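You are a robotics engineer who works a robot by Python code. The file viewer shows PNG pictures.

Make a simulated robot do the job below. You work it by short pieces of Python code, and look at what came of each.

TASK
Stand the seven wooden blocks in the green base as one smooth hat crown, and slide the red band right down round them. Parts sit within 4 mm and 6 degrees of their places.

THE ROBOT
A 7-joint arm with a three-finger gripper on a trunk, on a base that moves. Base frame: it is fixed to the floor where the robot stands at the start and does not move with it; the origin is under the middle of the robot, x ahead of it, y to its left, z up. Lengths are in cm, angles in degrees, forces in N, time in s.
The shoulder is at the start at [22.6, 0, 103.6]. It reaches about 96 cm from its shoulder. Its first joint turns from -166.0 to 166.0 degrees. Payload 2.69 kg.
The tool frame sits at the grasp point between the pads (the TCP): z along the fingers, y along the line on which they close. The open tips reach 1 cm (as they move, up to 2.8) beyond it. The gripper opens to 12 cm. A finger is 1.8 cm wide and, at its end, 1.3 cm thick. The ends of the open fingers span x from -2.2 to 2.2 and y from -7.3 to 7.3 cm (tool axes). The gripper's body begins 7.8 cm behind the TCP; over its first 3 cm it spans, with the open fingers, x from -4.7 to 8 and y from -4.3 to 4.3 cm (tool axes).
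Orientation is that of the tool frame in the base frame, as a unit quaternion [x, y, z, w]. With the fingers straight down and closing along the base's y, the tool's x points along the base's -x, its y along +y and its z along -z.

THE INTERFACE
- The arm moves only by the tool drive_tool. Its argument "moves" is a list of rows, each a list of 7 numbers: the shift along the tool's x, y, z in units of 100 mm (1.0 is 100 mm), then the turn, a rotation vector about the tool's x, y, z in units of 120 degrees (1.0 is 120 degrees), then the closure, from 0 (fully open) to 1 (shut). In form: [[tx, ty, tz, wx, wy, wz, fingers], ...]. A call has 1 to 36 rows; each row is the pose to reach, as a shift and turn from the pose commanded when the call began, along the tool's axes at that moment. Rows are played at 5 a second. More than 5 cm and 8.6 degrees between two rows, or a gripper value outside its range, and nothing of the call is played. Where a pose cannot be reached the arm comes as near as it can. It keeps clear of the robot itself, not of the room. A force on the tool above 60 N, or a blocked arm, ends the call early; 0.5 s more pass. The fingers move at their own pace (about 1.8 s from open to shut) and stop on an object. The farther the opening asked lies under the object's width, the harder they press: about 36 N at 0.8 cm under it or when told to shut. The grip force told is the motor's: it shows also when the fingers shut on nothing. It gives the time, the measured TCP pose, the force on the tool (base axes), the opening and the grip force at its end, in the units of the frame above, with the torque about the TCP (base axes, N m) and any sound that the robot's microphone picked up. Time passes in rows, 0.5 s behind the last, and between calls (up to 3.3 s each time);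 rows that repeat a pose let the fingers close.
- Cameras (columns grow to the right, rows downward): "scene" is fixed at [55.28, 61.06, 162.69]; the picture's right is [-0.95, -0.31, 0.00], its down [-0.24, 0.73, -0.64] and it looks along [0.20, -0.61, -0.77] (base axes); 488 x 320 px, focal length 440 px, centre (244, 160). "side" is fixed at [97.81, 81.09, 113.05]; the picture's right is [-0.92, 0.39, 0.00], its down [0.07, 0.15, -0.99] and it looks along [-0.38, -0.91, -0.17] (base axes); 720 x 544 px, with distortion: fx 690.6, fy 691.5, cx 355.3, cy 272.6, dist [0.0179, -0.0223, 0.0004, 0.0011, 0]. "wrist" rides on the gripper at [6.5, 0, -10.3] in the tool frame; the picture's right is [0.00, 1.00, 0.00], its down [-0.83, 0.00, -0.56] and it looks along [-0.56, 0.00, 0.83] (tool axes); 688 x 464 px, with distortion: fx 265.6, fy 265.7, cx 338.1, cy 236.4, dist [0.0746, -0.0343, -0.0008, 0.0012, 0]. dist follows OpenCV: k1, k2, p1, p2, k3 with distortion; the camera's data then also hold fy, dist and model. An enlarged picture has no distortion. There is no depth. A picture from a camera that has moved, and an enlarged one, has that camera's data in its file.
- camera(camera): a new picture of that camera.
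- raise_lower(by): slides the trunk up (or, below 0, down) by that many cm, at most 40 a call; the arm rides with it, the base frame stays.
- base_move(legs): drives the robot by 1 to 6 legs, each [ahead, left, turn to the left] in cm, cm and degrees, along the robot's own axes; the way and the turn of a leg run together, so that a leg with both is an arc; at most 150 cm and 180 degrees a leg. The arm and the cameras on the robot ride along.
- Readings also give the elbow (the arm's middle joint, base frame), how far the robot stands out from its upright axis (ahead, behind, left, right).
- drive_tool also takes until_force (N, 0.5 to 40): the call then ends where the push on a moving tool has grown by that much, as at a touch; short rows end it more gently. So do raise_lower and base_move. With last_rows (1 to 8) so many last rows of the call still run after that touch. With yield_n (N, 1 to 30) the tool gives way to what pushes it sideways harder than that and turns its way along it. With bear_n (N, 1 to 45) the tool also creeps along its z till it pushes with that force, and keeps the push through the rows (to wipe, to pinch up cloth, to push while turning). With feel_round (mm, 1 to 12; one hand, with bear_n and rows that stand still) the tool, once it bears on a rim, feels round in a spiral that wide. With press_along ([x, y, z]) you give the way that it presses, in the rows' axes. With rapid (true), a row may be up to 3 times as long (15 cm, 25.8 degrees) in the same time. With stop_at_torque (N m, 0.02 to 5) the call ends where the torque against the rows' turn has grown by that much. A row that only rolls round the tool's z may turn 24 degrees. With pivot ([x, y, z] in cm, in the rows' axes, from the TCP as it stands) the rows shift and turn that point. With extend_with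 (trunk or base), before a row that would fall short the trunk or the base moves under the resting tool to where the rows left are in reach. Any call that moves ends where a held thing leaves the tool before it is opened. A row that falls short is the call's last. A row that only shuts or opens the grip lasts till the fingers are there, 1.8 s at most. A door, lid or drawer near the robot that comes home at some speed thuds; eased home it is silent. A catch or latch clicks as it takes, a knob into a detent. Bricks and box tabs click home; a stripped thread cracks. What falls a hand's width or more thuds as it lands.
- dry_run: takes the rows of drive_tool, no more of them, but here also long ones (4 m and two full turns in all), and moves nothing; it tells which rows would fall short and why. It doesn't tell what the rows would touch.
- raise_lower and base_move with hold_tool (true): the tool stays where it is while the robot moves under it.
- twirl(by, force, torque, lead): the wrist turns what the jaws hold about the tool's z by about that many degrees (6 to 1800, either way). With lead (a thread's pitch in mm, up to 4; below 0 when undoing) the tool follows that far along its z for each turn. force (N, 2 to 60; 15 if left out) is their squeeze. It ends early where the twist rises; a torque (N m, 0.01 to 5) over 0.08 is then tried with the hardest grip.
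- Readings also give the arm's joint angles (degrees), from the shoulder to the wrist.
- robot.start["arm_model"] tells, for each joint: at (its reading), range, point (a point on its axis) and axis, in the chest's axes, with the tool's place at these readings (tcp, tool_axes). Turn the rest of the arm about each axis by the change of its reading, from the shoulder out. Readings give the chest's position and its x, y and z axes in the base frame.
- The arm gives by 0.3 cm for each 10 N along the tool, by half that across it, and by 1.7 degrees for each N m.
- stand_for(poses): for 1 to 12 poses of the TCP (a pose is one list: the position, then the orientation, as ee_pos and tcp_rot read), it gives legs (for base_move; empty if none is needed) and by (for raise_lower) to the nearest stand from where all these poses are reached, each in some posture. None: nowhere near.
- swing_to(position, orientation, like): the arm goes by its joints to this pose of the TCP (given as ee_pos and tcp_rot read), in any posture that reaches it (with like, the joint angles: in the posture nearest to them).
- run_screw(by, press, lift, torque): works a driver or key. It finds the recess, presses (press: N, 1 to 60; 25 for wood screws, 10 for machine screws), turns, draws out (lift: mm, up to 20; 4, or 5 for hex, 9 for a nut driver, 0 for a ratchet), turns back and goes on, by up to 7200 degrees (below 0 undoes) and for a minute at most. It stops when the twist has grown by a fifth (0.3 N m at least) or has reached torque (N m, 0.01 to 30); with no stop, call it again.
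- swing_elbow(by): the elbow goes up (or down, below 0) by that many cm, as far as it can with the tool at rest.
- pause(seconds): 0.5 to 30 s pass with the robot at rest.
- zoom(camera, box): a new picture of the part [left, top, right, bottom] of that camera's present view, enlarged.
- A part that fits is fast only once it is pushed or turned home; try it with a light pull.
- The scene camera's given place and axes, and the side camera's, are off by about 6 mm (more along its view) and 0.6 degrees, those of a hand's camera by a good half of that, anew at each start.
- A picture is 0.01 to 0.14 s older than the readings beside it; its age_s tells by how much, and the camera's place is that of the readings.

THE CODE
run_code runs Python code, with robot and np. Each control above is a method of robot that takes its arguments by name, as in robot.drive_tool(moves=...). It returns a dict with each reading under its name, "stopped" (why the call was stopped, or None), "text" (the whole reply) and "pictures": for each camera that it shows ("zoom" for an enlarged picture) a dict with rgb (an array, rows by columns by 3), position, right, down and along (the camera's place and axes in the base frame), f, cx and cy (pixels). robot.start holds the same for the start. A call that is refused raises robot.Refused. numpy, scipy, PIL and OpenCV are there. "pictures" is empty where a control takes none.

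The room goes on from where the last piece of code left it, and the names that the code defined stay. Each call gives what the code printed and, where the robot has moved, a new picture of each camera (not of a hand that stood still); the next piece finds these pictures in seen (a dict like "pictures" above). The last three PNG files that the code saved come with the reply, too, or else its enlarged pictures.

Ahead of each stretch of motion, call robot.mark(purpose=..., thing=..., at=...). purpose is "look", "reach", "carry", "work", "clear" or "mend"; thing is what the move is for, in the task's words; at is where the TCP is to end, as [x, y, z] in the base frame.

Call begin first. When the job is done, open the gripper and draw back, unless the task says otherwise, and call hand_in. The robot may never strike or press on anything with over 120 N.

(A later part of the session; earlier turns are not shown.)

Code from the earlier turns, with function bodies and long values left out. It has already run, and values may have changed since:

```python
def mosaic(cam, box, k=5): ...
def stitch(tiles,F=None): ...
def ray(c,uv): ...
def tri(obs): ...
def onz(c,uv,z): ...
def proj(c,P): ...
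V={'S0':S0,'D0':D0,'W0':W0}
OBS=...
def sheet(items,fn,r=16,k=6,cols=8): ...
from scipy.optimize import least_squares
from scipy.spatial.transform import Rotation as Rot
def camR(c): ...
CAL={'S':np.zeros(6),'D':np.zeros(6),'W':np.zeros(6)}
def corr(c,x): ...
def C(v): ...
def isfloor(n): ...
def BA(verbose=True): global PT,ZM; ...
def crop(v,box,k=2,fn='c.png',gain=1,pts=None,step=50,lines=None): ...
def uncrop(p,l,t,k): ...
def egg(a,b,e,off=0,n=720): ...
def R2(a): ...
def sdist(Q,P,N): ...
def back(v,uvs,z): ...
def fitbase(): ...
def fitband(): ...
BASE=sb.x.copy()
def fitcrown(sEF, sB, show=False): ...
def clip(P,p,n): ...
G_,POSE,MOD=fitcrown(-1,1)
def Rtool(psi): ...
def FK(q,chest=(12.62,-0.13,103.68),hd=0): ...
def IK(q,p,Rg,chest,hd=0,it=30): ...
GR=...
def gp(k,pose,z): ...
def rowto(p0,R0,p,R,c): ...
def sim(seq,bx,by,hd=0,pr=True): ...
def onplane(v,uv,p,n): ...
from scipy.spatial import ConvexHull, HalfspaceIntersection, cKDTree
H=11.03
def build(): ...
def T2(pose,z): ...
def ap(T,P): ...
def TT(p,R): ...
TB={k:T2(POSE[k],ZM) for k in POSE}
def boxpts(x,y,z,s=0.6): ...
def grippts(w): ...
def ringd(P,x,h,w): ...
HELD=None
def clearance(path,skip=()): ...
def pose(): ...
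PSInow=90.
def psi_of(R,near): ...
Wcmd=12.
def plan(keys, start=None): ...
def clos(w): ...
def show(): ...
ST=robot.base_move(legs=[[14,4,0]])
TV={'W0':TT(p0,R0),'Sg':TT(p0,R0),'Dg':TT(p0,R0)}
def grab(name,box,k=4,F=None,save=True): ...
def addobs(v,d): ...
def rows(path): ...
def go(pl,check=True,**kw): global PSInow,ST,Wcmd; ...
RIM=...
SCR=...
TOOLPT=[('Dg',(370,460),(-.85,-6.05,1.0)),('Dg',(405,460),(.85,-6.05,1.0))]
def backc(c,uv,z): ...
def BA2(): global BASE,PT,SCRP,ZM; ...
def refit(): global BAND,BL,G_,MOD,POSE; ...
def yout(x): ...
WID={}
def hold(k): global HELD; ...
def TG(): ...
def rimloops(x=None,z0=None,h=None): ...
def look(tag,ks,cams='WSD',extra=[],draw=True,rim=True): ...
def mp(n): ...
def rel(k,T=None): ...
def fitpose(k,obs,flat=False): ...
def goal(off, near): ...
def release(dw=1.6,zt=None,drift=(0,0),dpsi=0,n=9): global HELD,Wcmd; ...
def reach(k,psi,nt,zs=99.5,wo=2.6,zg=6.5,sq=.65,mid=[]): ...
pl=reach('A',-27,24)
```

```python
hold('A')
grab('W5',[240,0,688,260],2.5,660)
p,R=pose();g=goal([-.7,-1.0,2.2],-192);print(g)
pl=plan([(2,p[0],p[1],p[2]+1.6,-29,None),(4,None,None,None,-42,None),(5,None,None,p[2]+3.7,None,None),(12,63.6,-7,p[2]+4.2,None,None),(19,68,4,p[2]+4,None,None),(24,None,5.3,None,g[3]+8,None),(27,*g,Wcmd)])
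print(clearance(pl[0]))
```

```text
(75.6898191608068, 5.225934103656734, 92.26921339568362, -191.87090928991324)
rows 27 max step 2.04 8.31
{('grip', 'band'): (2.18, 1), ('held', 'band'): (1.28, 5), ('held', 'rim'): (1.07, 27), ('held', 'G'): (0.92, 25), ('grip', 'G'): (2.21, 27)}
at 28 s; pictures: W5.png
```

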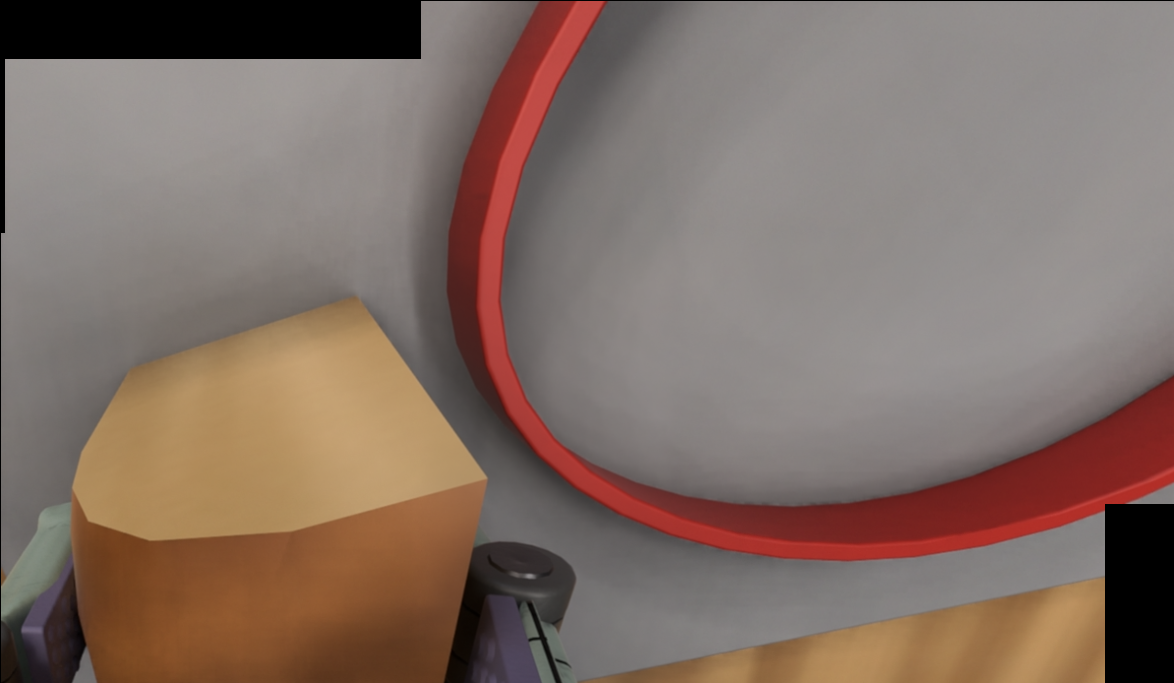

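```python
robot.mark(purpose='carry',thing='long side block (back, far side)',at=list(goal([0,0,0],-192)[:3]))
go(pl)
look('6','GA')
```

```text
every row is in reach
stopped None pos [75.69  5.18 92.21] psi -192.18 tilt [-0.178 -0.144] w 5.42 gf 27.1 F [0.0, -0.9, -2.1] Tq [-0.07, 0.0, 0.01] 
 q [62.7, 109.9, -81.0, 122.1, -68.3, 87.1, 162.3] elb [55.29, -24.25, 116.53] {"joints allow a turn about the tool's z of": [10.0, -340.0]}
at 34 s; pictures: scene, wrist, side, W6.png, S6.png, D6.png
```

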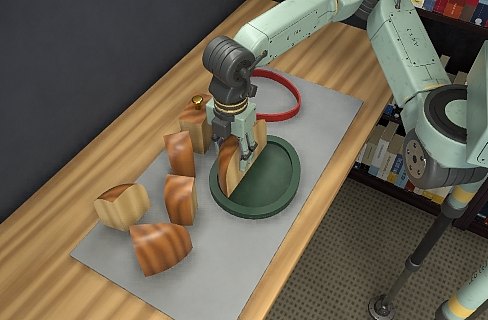

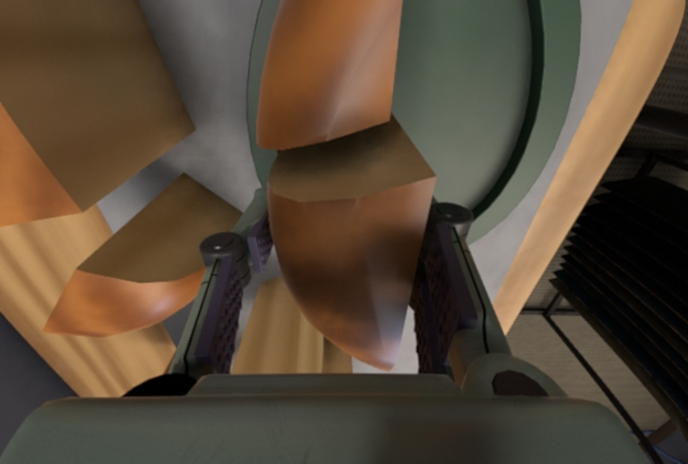

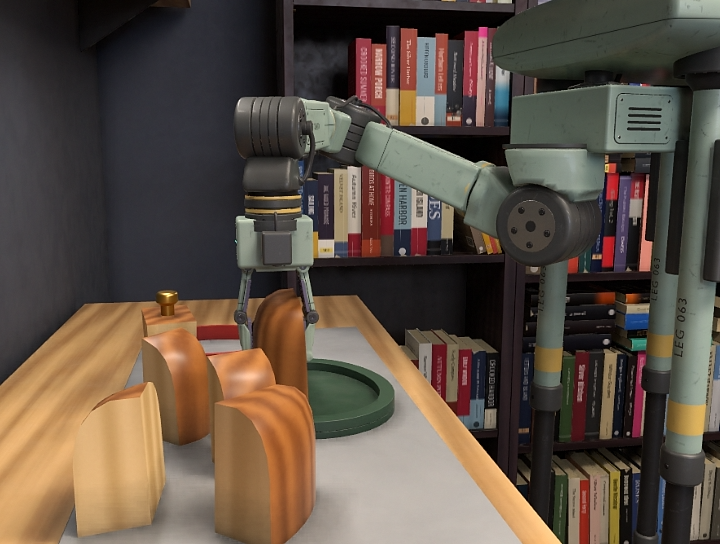

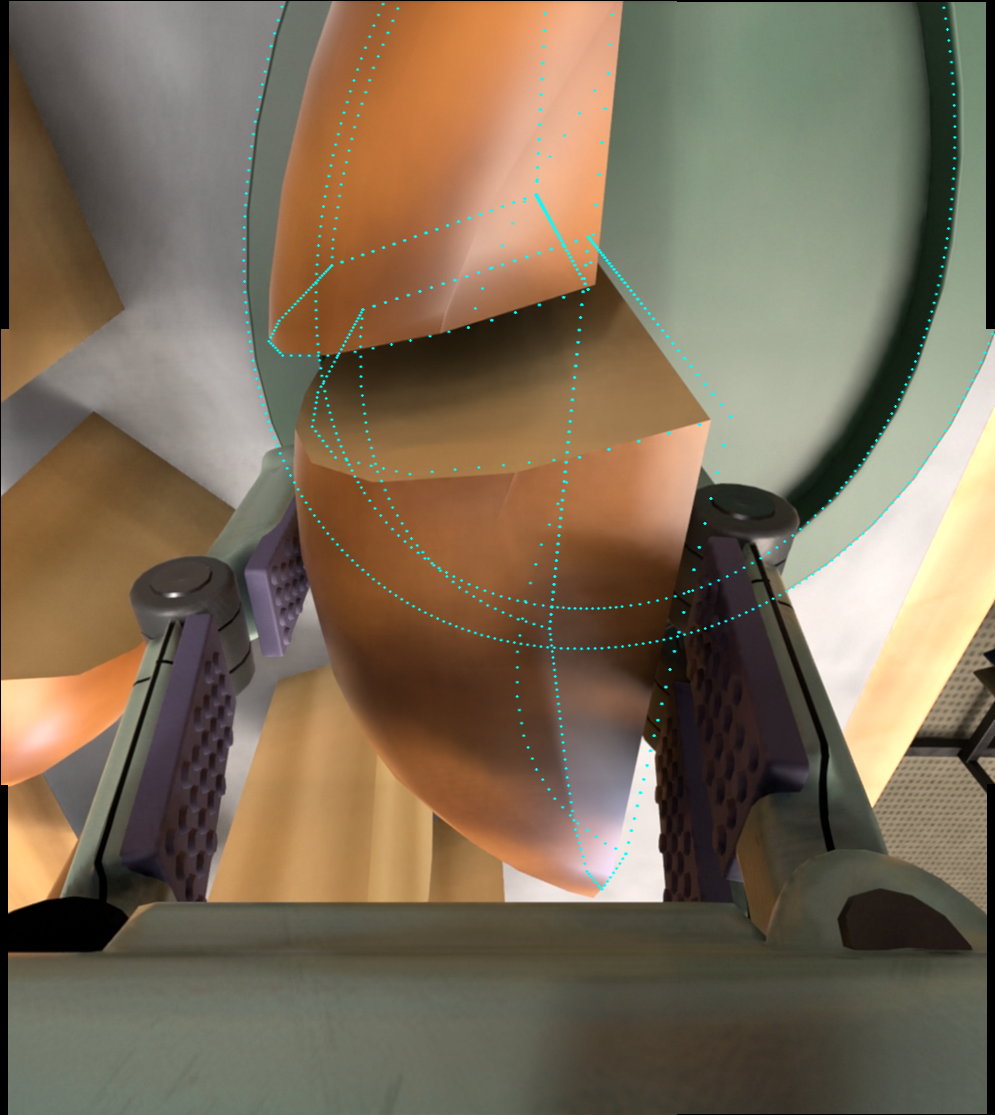

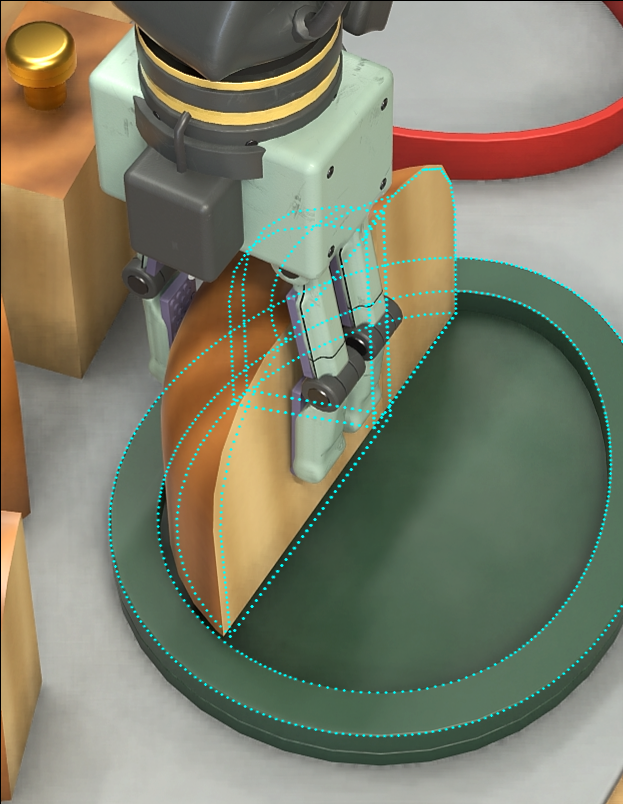

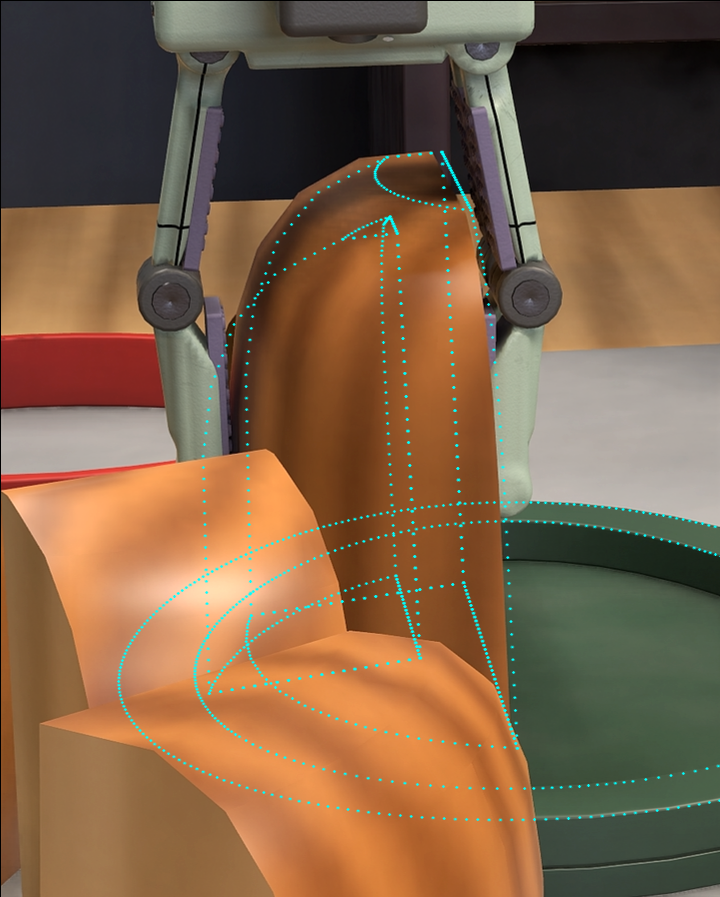

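```python
addobs('W6',{'Kb2':(124,309),'Bb2':(93,411),'g1':(596,283)});addobs('W3',{'Kb2':(121,497),'Bb2':(92,573),'g2':(545,809),'g3':(517,189)})
addobs('S4',{'g1':(304,534)});addobs('D4',{'g1':(342,310)});addobs('S3',{'g2':(303,234),'g3':(397,317)});addobs('D3',{'g2':(443,169)})
RIM+=[('W3',np.array([(600,121),(552,126),(500,145),(455,177),(415,217),(378,265),(345,316),(317,372),(652,129),(700,155),(742,193),(776,245),(800,305),(813,365),(816,425),(808,490)])+.5,'i'),
('W3',np.array([(613,17),(545,27),(475,55),(412,98),(360,152),(318,212),(283,280),(256,350),(237,420),(682,29),(745,60),(795,105),(835,162)])+.5,'o')]
SCR+=[('S3',(362,83),(-1,1,0)),('S3',(414,20),(1,1,0)),('S3',(358,162),(-1,1,1)),('S3',(408,101),(1,1,1)),('S4',(391,155),(-1,1,0)),('S4',(437,92),(1,1,0)),('S4',(388,247),(-1,1,1)),('S4',(432,183),(1,1,1)),('S6',(330,172),(-1,1,0)),('S6',(384,104),(1,1,0)),('S6',(330,251),(-1,1,1)),('S6',(382,184),(1,1,1))]
for v,uv,(a,b,c) in SCR[-12:]: print(v,(proj(C(v),ap(TV[v],[a*SCRP[0],b*SCRP[1],SCRP[2+c]]))-uv-.5).round(1))
```

```text
S3 [3.5 2.4]
S3 [1.  2.3]
S3 [4.4 2.8]
S3 [2.4 1. ]
S4 [3.7 1.2]
S4 [3.8 1.1]
S4 [ 2.8 -0.6]
S4 [3.6 0.3]
S6 [7.8 0.3]
S6 [7.9 0.2]
S6 [8.1 0.4]
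S6 [ 8.5 -0.3]
at 34 s; pictures: none, as the robot has not moved
```

```python
TAG=lambda v:{'g':'0'}.get(v[1:],v[1:])
DP={}
def dT(v,d):
    p=TV[v][:3,3];R=Rot.from_rotvec(np.radians(d[3:])).as_matrix();return TT(d[:3]+p-R@p,R)
def movecam(c,T):
    o=dict(c);o['position']=ap(T,c['position'])
    for a in('right','down','along'): o[a]=T[:3,:3]@c[a]
    return o
def C(v):
    c=corr(V[v],CAL[v[0]]);return movecam(c,dT(v,DP[TAG(v)])) if v[0]=='W' and TAG(v) in DP else c
def BA2():
    global PT,ZM,BASE,SCRP
    names=[n for n in OBS if len(OBS[n])>1 or isfloor(n)]
    used=sorted(set([v for n in names for v in OBS[n]]+[r[0] for r in RIM]+[r[0] for r in SCR]));wv=sorted(set(TAG(v) for v in used))
    P0=[PT[n] if n in PT else (tri([(C(v),uv) for v,uv in OBS[n].items()])[0] if len(OBS[n])>1 else onz(C(list(OBS[n])[0]),list(OBS[n].values())[0],ZM)) for n in names]
    x0=np.r_[CAL['S'],CAL['D'],CAL['W'],ZM,BASE,SCRP,np.zeros(6*len(wv)),np.ravel(P0)];o=32+6*len(wv)
    def res(x,lab=None):
        cal={'S':x[:6],'D':x[6:12],'W':x[12:18]};zm=x[18];P=dict(zip(names,x[o:].reshape(-1,3)));B=x[19:28];sc=x[28:32]
        pv=dict(zip(wv,x[32:o].reshape(-1,6)));cs={v:corr(V[v],cal[v[0]]) for v in used};D={v:dT(v,pv[TAG(v)]) for v in used if v in TV}
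        for v in used:
            if v[0]=='W': cs[v]=movecam(cs[v],D[v])
        r=[cal['S']/[.4,.4,.7,.4,.4,.4],cal['D']/[.4,.4,.7,.4,.4,.4],cal['W']/[.22,.22,.35,.22,.22,.22]]
        for v in wv: r.append(pv[v]/[.08,.08,.08,.13,.13,.13])
        for n in names:
            for v,uv in OBS[n].items():
                e=proj(cs[v],P[n])-np.array(uv)-0.5;r.append(e)
                if lab is not None and np.linalg.norm(e)>2: print(n,v,e)
            if isfloor(n): r.append([(P[n][2]-zm)/0.02])
        E,N=egg(*B[3:6]);kd=cKDTree(E)
        for v,uv,t in RIM:
            L=(backc(cs[v],uv,zm+{'i':B[7],'o':B[7],'b':0,'f':B[8]}[t])[:,:2]-B[:2])@R2(B[2]);i=kd.query(L)[1];e=((L-E[i])*N[i]).sum(1)-(B[6] if t in 'ob' else 0);r.append(e/0.06)
            if lab is not None: print(v,t,e.mean().round(3),e.std().round(3),end='; ')
        for v,uv,(a,b,c) in SCR:
            e=proj(cs[v],ap(D[v]@TV[v],[a*sc[0],b*sc[1],sc[2+c]]))-np.array(uv)-.5;r.append(e/(4 if v=='Dg' else 1.5))
            if lab is not None and np.linalg.norm(e)>2: print(v,e.round(1),end='; ')
        for v,uv,p in TOOLPT:
            e=proj(cs[v],ap(D[v]@TV[v],p))-np.array(uv)-.5;r.append(e/4)
            if lab is not None: print('tp',v,e.round(1),end='; ')
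        return np.concatenate(r)
    s=least_squares(res,x0,loss='soft_l1',f_scale=2,max_nfev=15)
    x=s.x;CAL.update({'S':x[:6],'D':x[6:12],'W':x[12:18]});ZM=x[18];BASE=x[19:28].copy();SCRP=x[28:32];PT=dict(zip(names,x[o:].reshape(-1,3)));DP.update(dict(zip(wv,x[32:o].reshape(-1,6))))
    res(x,[]);sd=np.sqrt(np.diag(np.linalg.pinv(s.jac.T@s.jac)))
    print('\n',CAL,'\nZM',ZM,'BASE',BASE,'sd',sd[18:22],SCRP,'\n',DP)
BA2();refit()
fitpose('G',{'S4':{'bc':(312,730),'bo':(170,706),'tc':(304,534)},'D4':{'tc':(342,310)}},True)
fitpose('A',{'S6':{'bt':(222,637)},'D6':{'tc':(435,152)},'W6':{'tc':(710,419),'bc':(580,237),'bo':(352,310)}})
```

```text
Bbo1 W1 [-0.746  1.974]
mat_nl W0 [0.515 1.952]
S0 i 0.008 0.018; S0 o -0.004 0.02; S0 b 0.0 0.005; W0 i -0.009 0.027; W0 o 0.003 0.013; W0 b 0.008 0.008; W0 f 0.0 0.038; W1 i -0.006 0.11; W1 o -0.006 0.059; W2 i -0.009 0.044; W2 o 0.015 0.043; W3 i 0.0 0.034; W3 o -0.01 0.038; Dg [ 2.7 -4.8]; Dg [-1.1  2.5]; Dg [-3.6  7.3]; S3 [-2.3  0.2]; tp Dg [ 0.6 -0.4]; tp Dg [-1.7 -1.3]; 
 {'S': array([ 0.287,  0.238, -0.617, -0.825,  0.015,  0.489]), 'D': array([ 0.191,  0.086,  0.716, -0.107, -0.136, -0.138]), 'W': array([ 0.199,  0.003, -0.217, -0.193,  0.202,  0.166])} 
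ZM 82.78172197307316 BASE [  70.872    3.336 -102.143    9.874    7.956    0.152    1.783    1.933    0.803] sd [0.128 0.048 0.059 0.208] [  1.699   4.176 -12.695  -9.092] 
 {'0': array([ 0.064, -0.006, -0.001, -0.012, -0.076, -0.074]), '1': array([-0.11 ,  0.022, -0.061,  0.013, -0.006,  0.026]), '2': array([-0.001,  0.007,  0.054,  0.012,  0.067,  0.138]), '3': array([ 0.019, -0.116, -0.043,  0.031,  0.015, -0.091]), '4': array([-0.008,  0.002, -0.001, -0.001,  0.005,  0.007]), '6': array([ 0.063,  0.059,  0.045, -0.059,  0.112, -0.077])}
[ 76.905 -21.675 166.954   9.873   7.96    0.149   0.46    2.288] 0.025822180108496354 0.0703030893238068
-1 1 cost 0.0473 [ 9.644  7.76   2.33   2.747  4.119  4.73  -0.193 -1.588 14.243  2.265 17.014]
{'A': array([ 65.89 , -21.504,  62.342]), 'B': array([ 91.151,   1.796, 124.606]), 'C': array([ 83.854,  10.964, -80.975]), 'E': array([90.661, 27.638, 73.973]), 'F': array([  87.292,   25.926, -157.312]), 'G': array([64.139, 16.743, -2.162]), 'K': array([ 86.777,  -3.325, -91.898])}
G delta [-0.07  -0.06  -0.007  0.015 -0.008 -0.007] res [-0.5  0.5  0.9  0.3 -1.1 -0.5  0.3 -1.9] rel (array([ 0.01,  0.05, -0.01]), array([ 0.02, -0.01,  0.36]))
A delta [-0.172  0.181  0.007  0.328 -0.213  0.073] res [ 0.1 -0.4 -1.   0.6  1.8  0.6 -0.   0.2  0.5  0.2] rel (array([-0.74, -0.73,  2.08]), array([ 0.4 , -0.26, -0.07]))
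at 34 s; pictures: none, as the robot has not moved
```

```python
g1=goal([-.12,-.55,1.2],-192);g2=goal([-.09,.06,.3],-192);g3=goal([-.09,.08,-.35],-192)
pl=plan([(3,*g1,None),(6,*g2,None),(10,*g3,Wcmd)]);print(clearance(pl[0]))
go(pl,until_force=5)
print(rel('A',TT(*pose())@HELD[1]))
```

```text
rows 10 max step 0.47 0.03
{('grip', 'G'): (1.32, 10), ('held', 'G'): (0.07, 6), ('held', 'rim'): (0.11, 10), ('grip', 'rim'): (2.36, 10)}
every row is in reach
stopped stopped in row 10: the force on the tool changed by as much as was asked; the commanded pose now lies on the row's line, as far along as the tool got pos [76.46  4.32 90.01] psi -191.93 tilt [ 0.161 -0.017] w 5.42 gf 27.1 F [-0.3, -0.3, -2.1] Tq [-0.02, 0.04, 0.0] 
 q [63.1, 108.4, -83.9, 122.3, -71.4, 85.2, 161.3] elb [54.89, -24.78, 115.61] {"joints allow a turn about the tool's z of": [10.0, -330.0], 'stopped in row 10': "the force on the tool changed by as much as was asked; the commanded pose now lies on the row's line, as far along as the tool got"}
(array([-0.08,  0.24, -0.11]), array([ 0.71, -0.06,  0.18]))
at 37 s; pictures: scene, wrist, side
```

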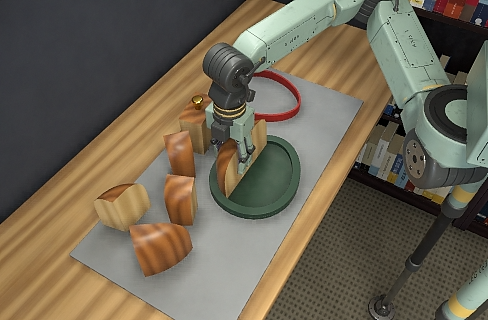

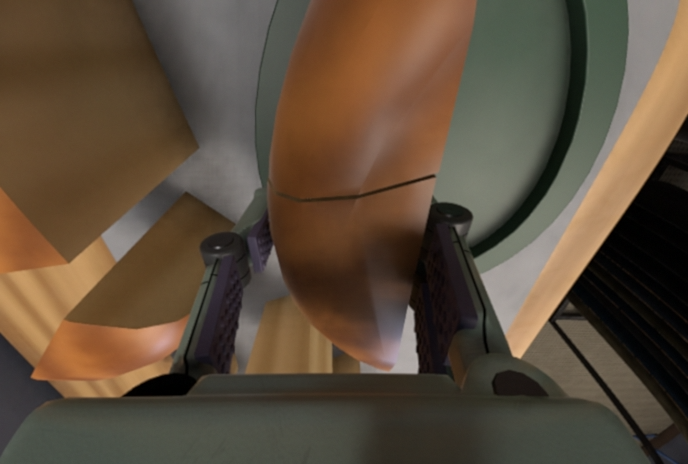

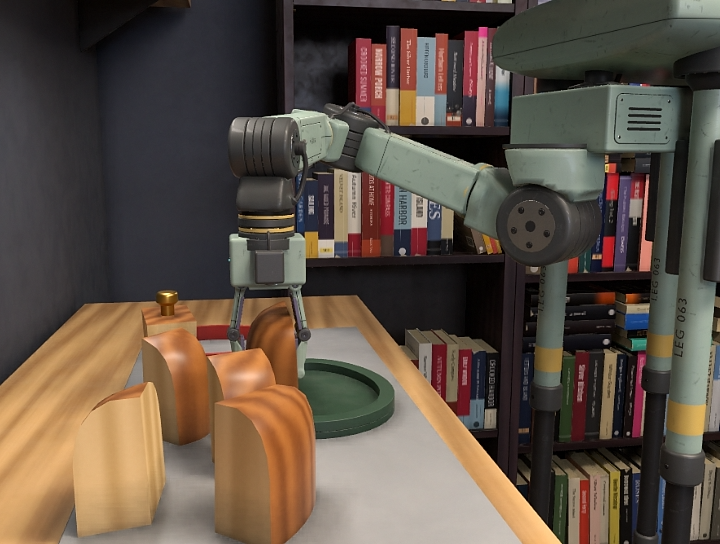

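```python
pl=release(drift=(.9,.9),dpsi=0)
robot.mark(purpose='clear',thing='long side block (back, far side)',at=list(pl[0][-1][0]))
go(pl)
look('7','GA','SW');look('7','EFC','D')
pl=reach('E',-196,11,zs=100,wo=2.2)
print(robot.dry_run(moves=rows(pl[0]))['text'])
```

```text
rows 9 max step 2.27 0.0
{('grip', 'A'): (0.1, 1), ('grip', 'G'): (1.25, 1), ('grip', 'K'): (2.4, 5)}
every row is in reach
stopped None pos [77.24  5.04 98.48] psi -191.93 tilt [ 0.161 -0.017] w 7.26 gf 0.1 F [0.6, -0.1, -0.3] Tq [-0.04, 0.01, 0.0] 
 q [62.1, 114.3, -75.5, 115.2, -62.2, 91.7, 158.6] elb [54.68, -23.01, 119.1] {"joints allow a turn about the tool's z of": [10.0, -340.0]}
rows 20 max step 3.4 0.48
{('grip', 'A'): (1.55, 1), ('grip', 'E'): (0.6, 16)}
every row is in reach
at 40 s; pictures: scene, wrist, side, S7.png, W7.png, D7.png
```

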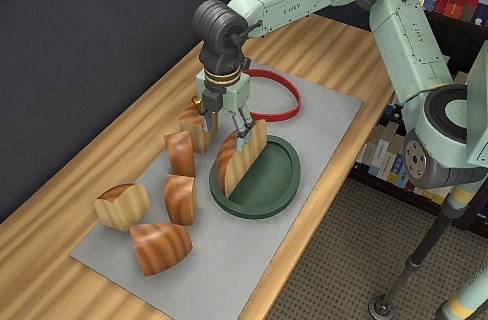

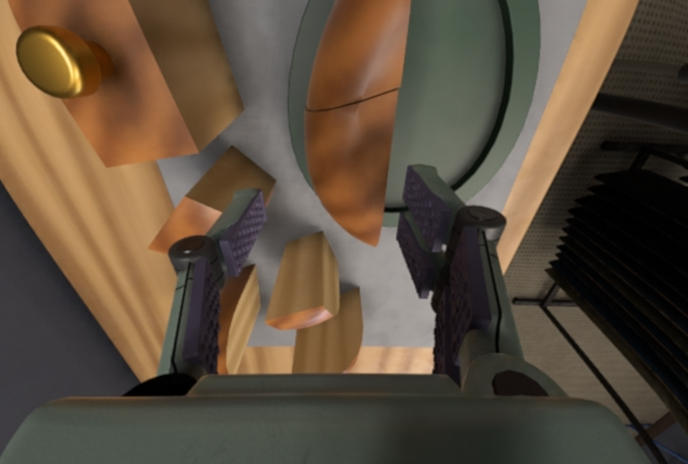

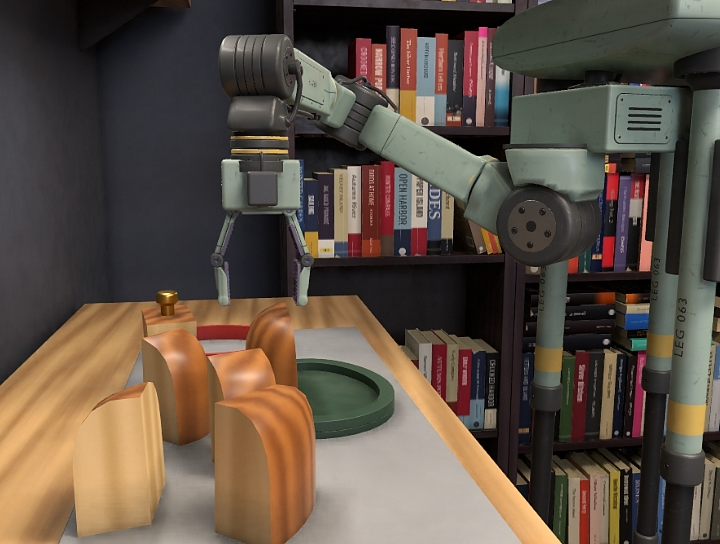

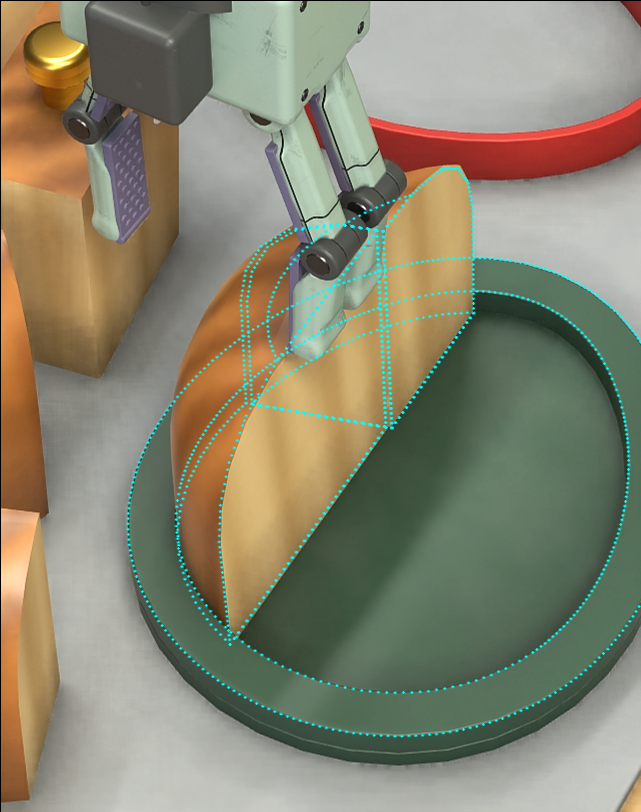

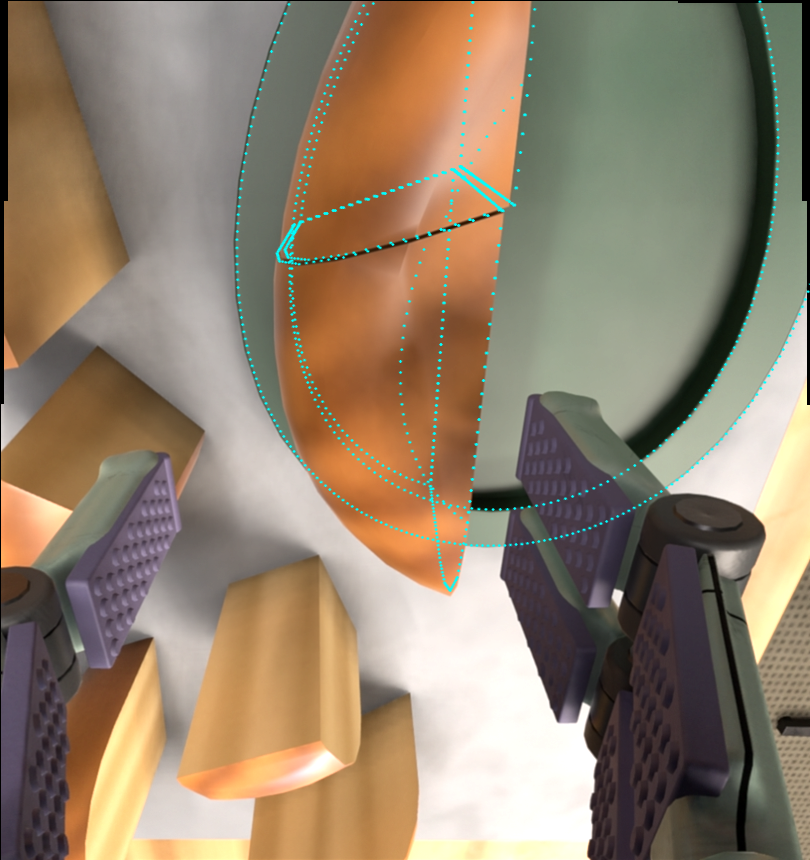

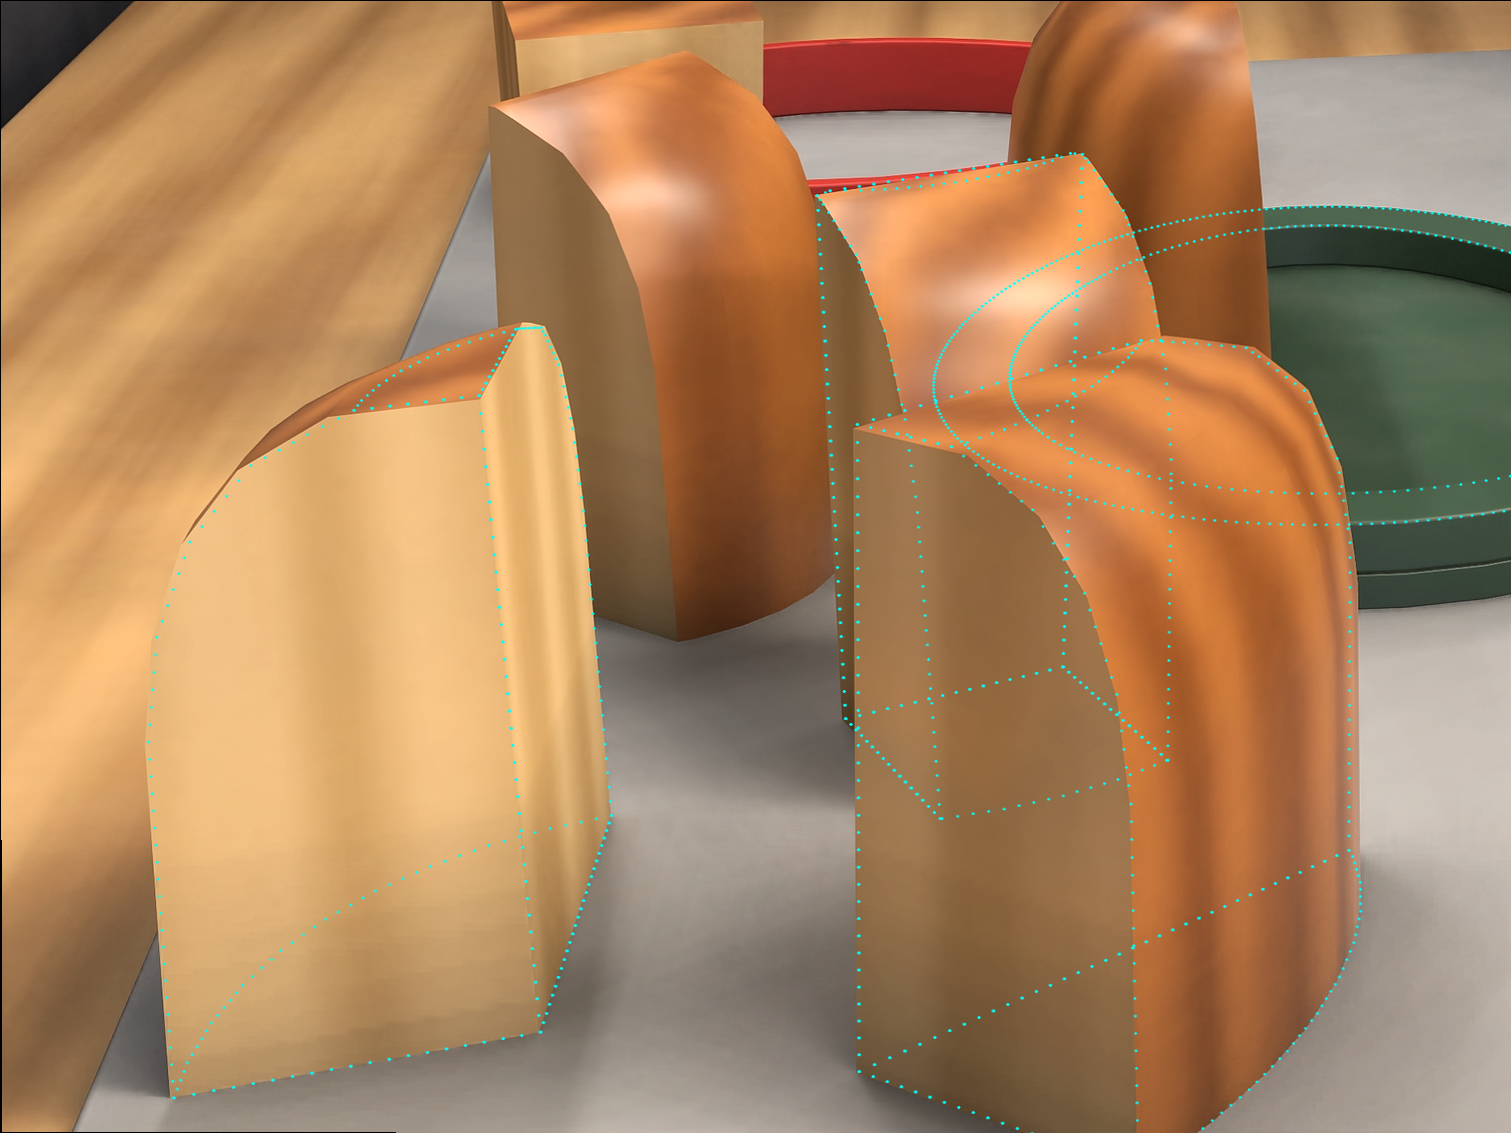

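```python
TB['A']=TG()@TT([-.06,.12,0],np.eye(3))
robot.mark(purpose='reach',thing='short side block (back, near side)',at=list(pl[0][-1][0]))
go(pl,check=False)
hold('E')
p,R=pose();g=goal([.5,.25,12.6],-12);print(g)
g2=goal([.5,.25,2.2],-12)
pl=plan([(3,p[0],p[1],None,-196,None),(5,None,None,None,-186,None),(6,p[0]-.5,p[1]-.2,p[2]+11.8,None,None),(9,None,None,p[2]+13.5,None,None),(20,71,13,p[2]+13.2,None,None),(27,g[0]-.7,g[1]+.5,None,g[3]-10,None),(29,None,None,None,g[3],None),(32,*g2,Wcmd)])
print(clearance(pl[0]));print(robot.dry_run(moves=rows(pl[0]))['text'])
```

```text
stopped None pos [94.81 23.04 89.35] psi -195.85 tilt [-0.504 -0.093] w 5.33 gf 27.0 F [-0.7, -1.0, -0.6] Tq [-0.03, 0.0, 0.0] 
 q [18.3, 106.5, -97.9, 73.0, -71.6, 87.9, 158.9] elb [70.67, -3.8, 113.35] {"joints allow a turn about the tool's z of": [10.0, -330.0]}
(66.61723505996312, 7.115614504078886, 102.75393246068178, -11.964428861701295)
rows 32 max step 2.73 8.34
{('held', 'C'): (2.24, 19), ('held', 'A'): (1.48, 22), ('held', 'rim'): (1.02, 32)}
every row is in reach
at 45 s; pictures: scene, wrist, side
```

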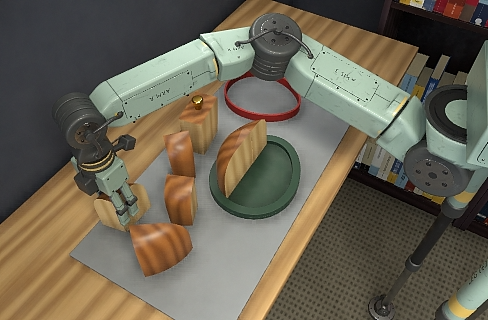

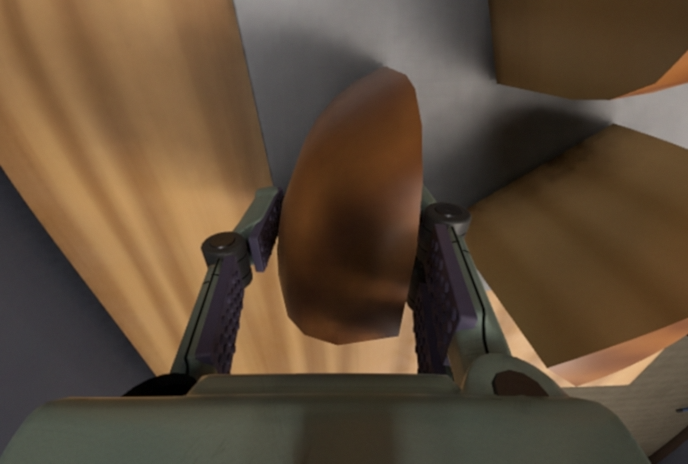

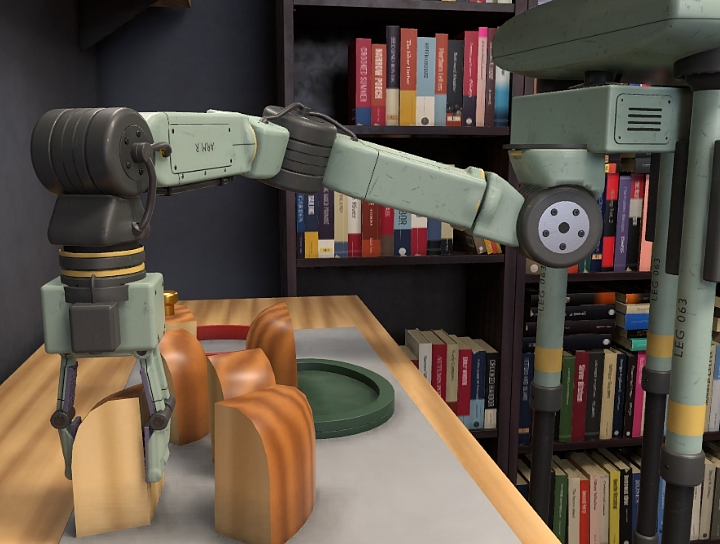

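```python
robot.mark(purpose='carry',thing='short side block (back, near side)',at=list(goal([0,0,0],-12)[:3]))
go(pl,check=False)
look('8','E')
```

```text
stopped None pos [66.49  7.23 92.1 ] psi -12.34 tilt [0.017 0.161] w 5.33 gf 27.2 F [0.1, 0.2, -1.6] Tq [-0.01, 0.0, 0.02] 
 q [65.2, 100.3, -70.4, 138.0, -68.5, 94.8, -2.2] elb [54.74, -26.57, 111.37] {"joints allow a turn about the tool's z of": [110.0, -170.0]}
at 52 s; pictures: scene, wrist, side, W8.png, S8.png, D8.png
```

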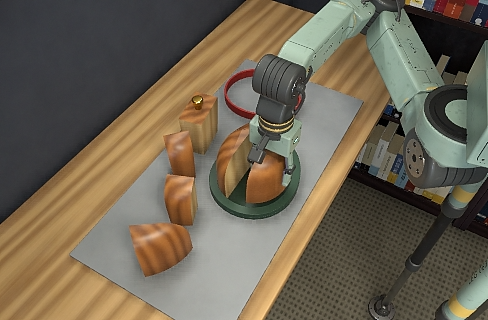

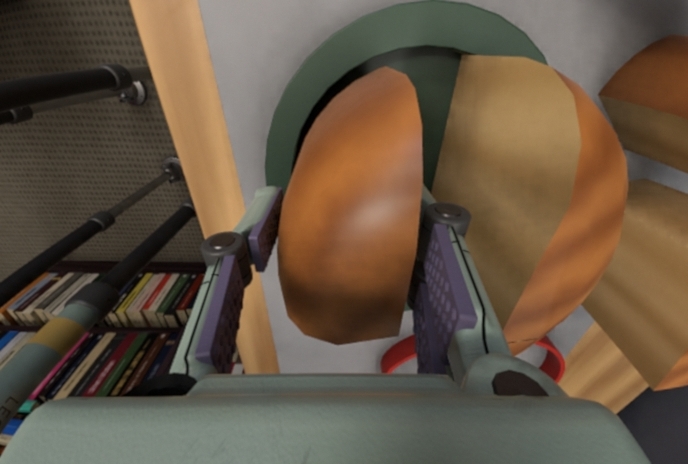

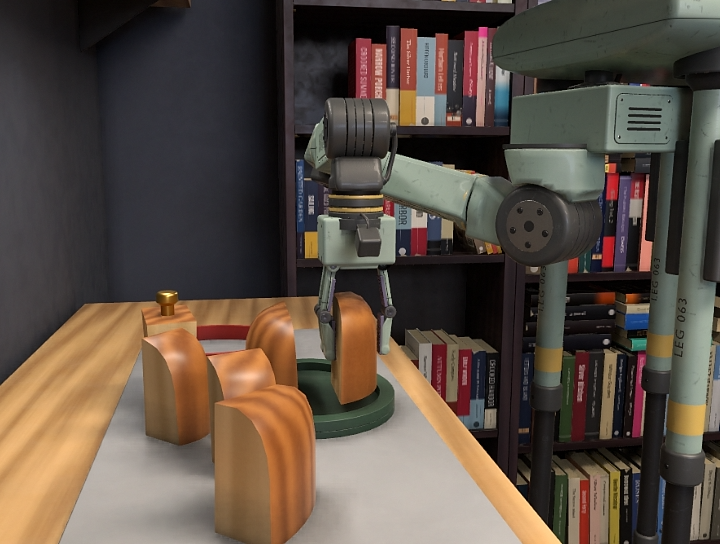

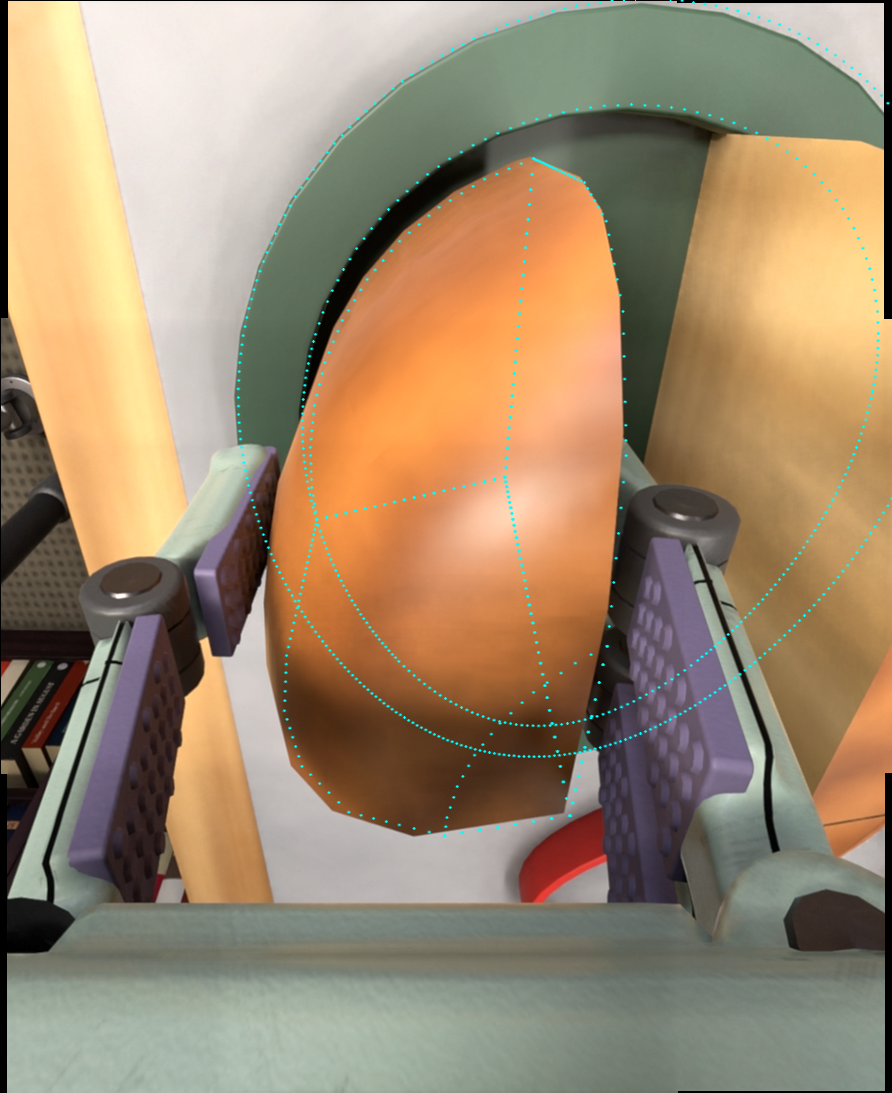

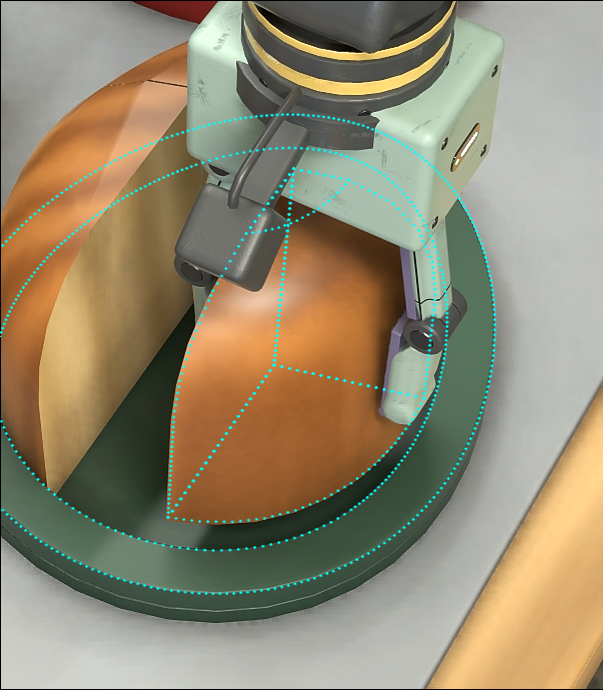

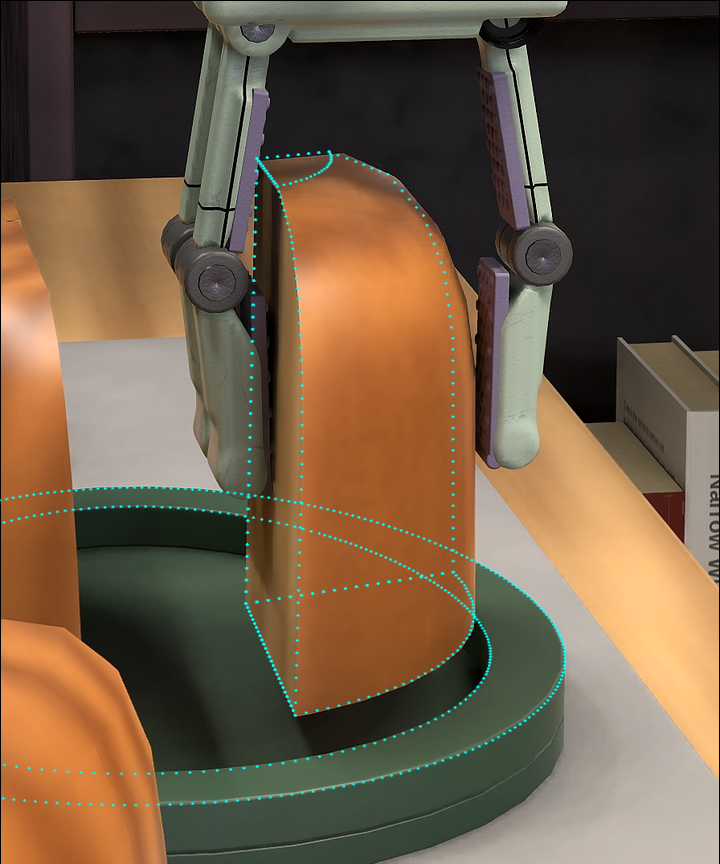

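```python
fitpose('E',{'S8':{'bt':(168,519)},'D8':{'bt':(296,717),'bc':(247,603),'tc':(260,161)}})
g1=goal([.2,.1,1.0],-12);g2=goal([-.06,-.09,.3],-12);g3=goal([-.06,-.09,-.35],-12)
pl=plan([(3,*g1,None),(5,*g2,None),(9,*g3,Wcmd)]);print(clearance(pl[0]))
go(pl,until_force=5)
print(rel('E',TT(*pose())@HELD[1]))
```

```text
E delta [-0.048 -0.052 -0.04   0.18  -0.294 -0.092] res [ 0.1 -0.6  0.2  0.6  0.   1.1 -0.  -1.5] rel (array([0.37, 0.06, 1.91]), array([-0.3 , -0.36, -0.47]))
rows 9 max step 0.42 0.22
{('held', 'rim'): (0.11, 9), ('grip', 'rim'): (2.42, 9)}
every row is in reach
stopped stopped in row 8: the force on the tool changed by as much as was asked; the commanded pose now lies on the row's line, as far along as the tool got pos [66.51  7.6  90.2 ] psi -11.93 tilt [0.517 0.272] w 5.33 gf 27.3 F [-0.4, -0.4, -1.4] Tq [-0.07, -0.02, 0.0] 
 q [64.6, 99.3, -73.4, 139.6, -71.7, 93.1, -1.3] elb [54.86, -26.41, 110.56] {"joints allow a turn about the tool's z of": [130.0, -170.0], 'stopped in row 8': "the force on the tool changed by as much as was asked; the commanded pose now lies on the row's line, as far along as the tool got"}
(array([-0.02,  0.06,  0.01]), array([ 0.17, -0.15, -0.06]))
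at 54 s; pictures: scene, wrist, side
```

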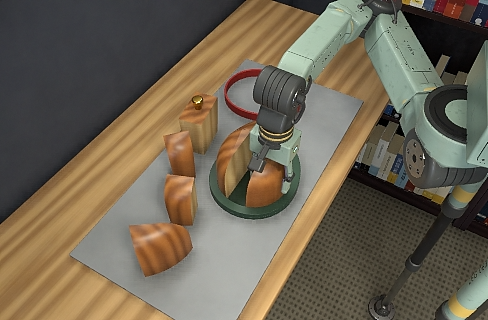

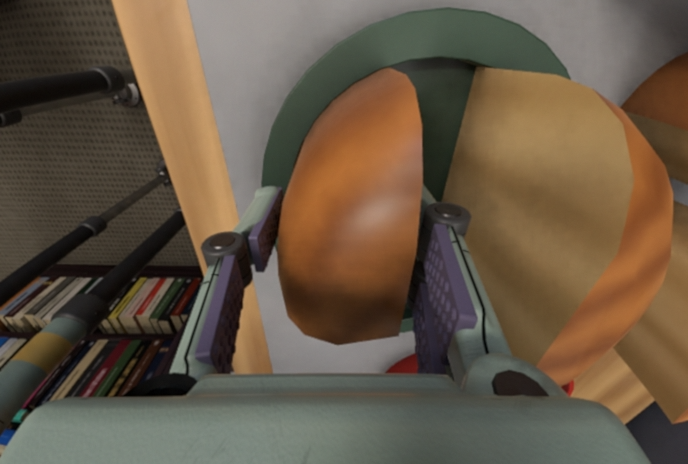

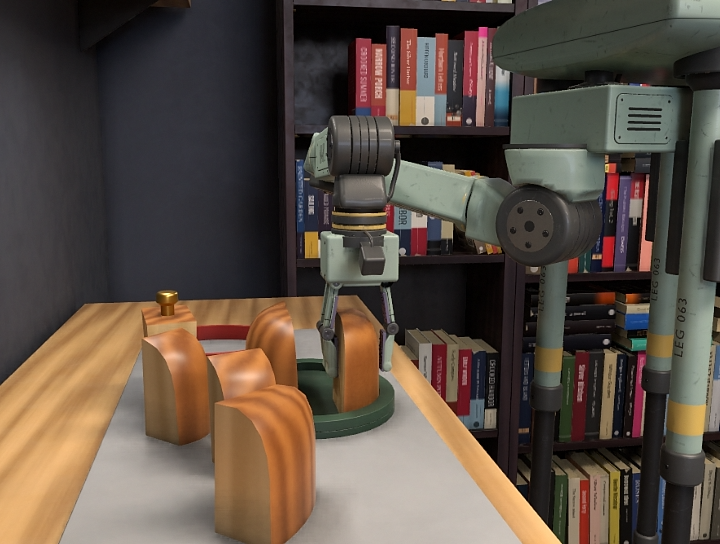

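```python
pl=release(drift=(.6,1.0),dpsi=-2)
robot.mark(purpose='clear',thing='short side block (back, near side)',at=list(pl[0][-1][0]))
go(pl)
pl=reach('F',-67,12,zs=100,wo=2.4)
robot.mark(purpose='reach',thing='long side block (front, near side)',at=list(pl[0][-1][0]))
go(pl)
look('9','EAG','SD')
```

```text
rows 9 max step 2.2 1.0
{('grip', 'E'): (0.14, 1)}
every row is in reach
stopped None pos [67.01  8.78 98.8 ] psi -13.65 tilt [-0.161  0.019] w 7.37 gf 0.1 F [-0.7, -0.3, 0.2] Tq [-0.03, 0.01, 0.01] 
 q [61.8, 106.0, -62.6, 131.5, -59.5, 98.6, -0.5] elb [55.81, -24.49, 114.86] {"joints allow a turn about the tool's z of": [70.0, -180.0]}
rows 21 max step 3.32 5.64
{('grip', 'A'): (2.01, 2), ('grip', 'E'): (1.79, 1), ('grip', 'F'): (0.6, 17)}
every row is in reach
stopped None pos [83.59 29.73 89.12] psi -67.15 tilt [-0.246 -0.517] w 5.14 gf 21.9 F [-2.7, -0.8, 2.0] Tq [-0.01, 0.01, -0.02] 
 q [18.4, 106.3, -92.3, 93.3, -73.7, 87.3, 51.1] elb [70.71, -3.39, 113.82] {"joints allow a turn about the tool's z of": [120.0, -220.0]}
at 62 s; pictures: scene, wrist, side, S9.png, D9.png
```

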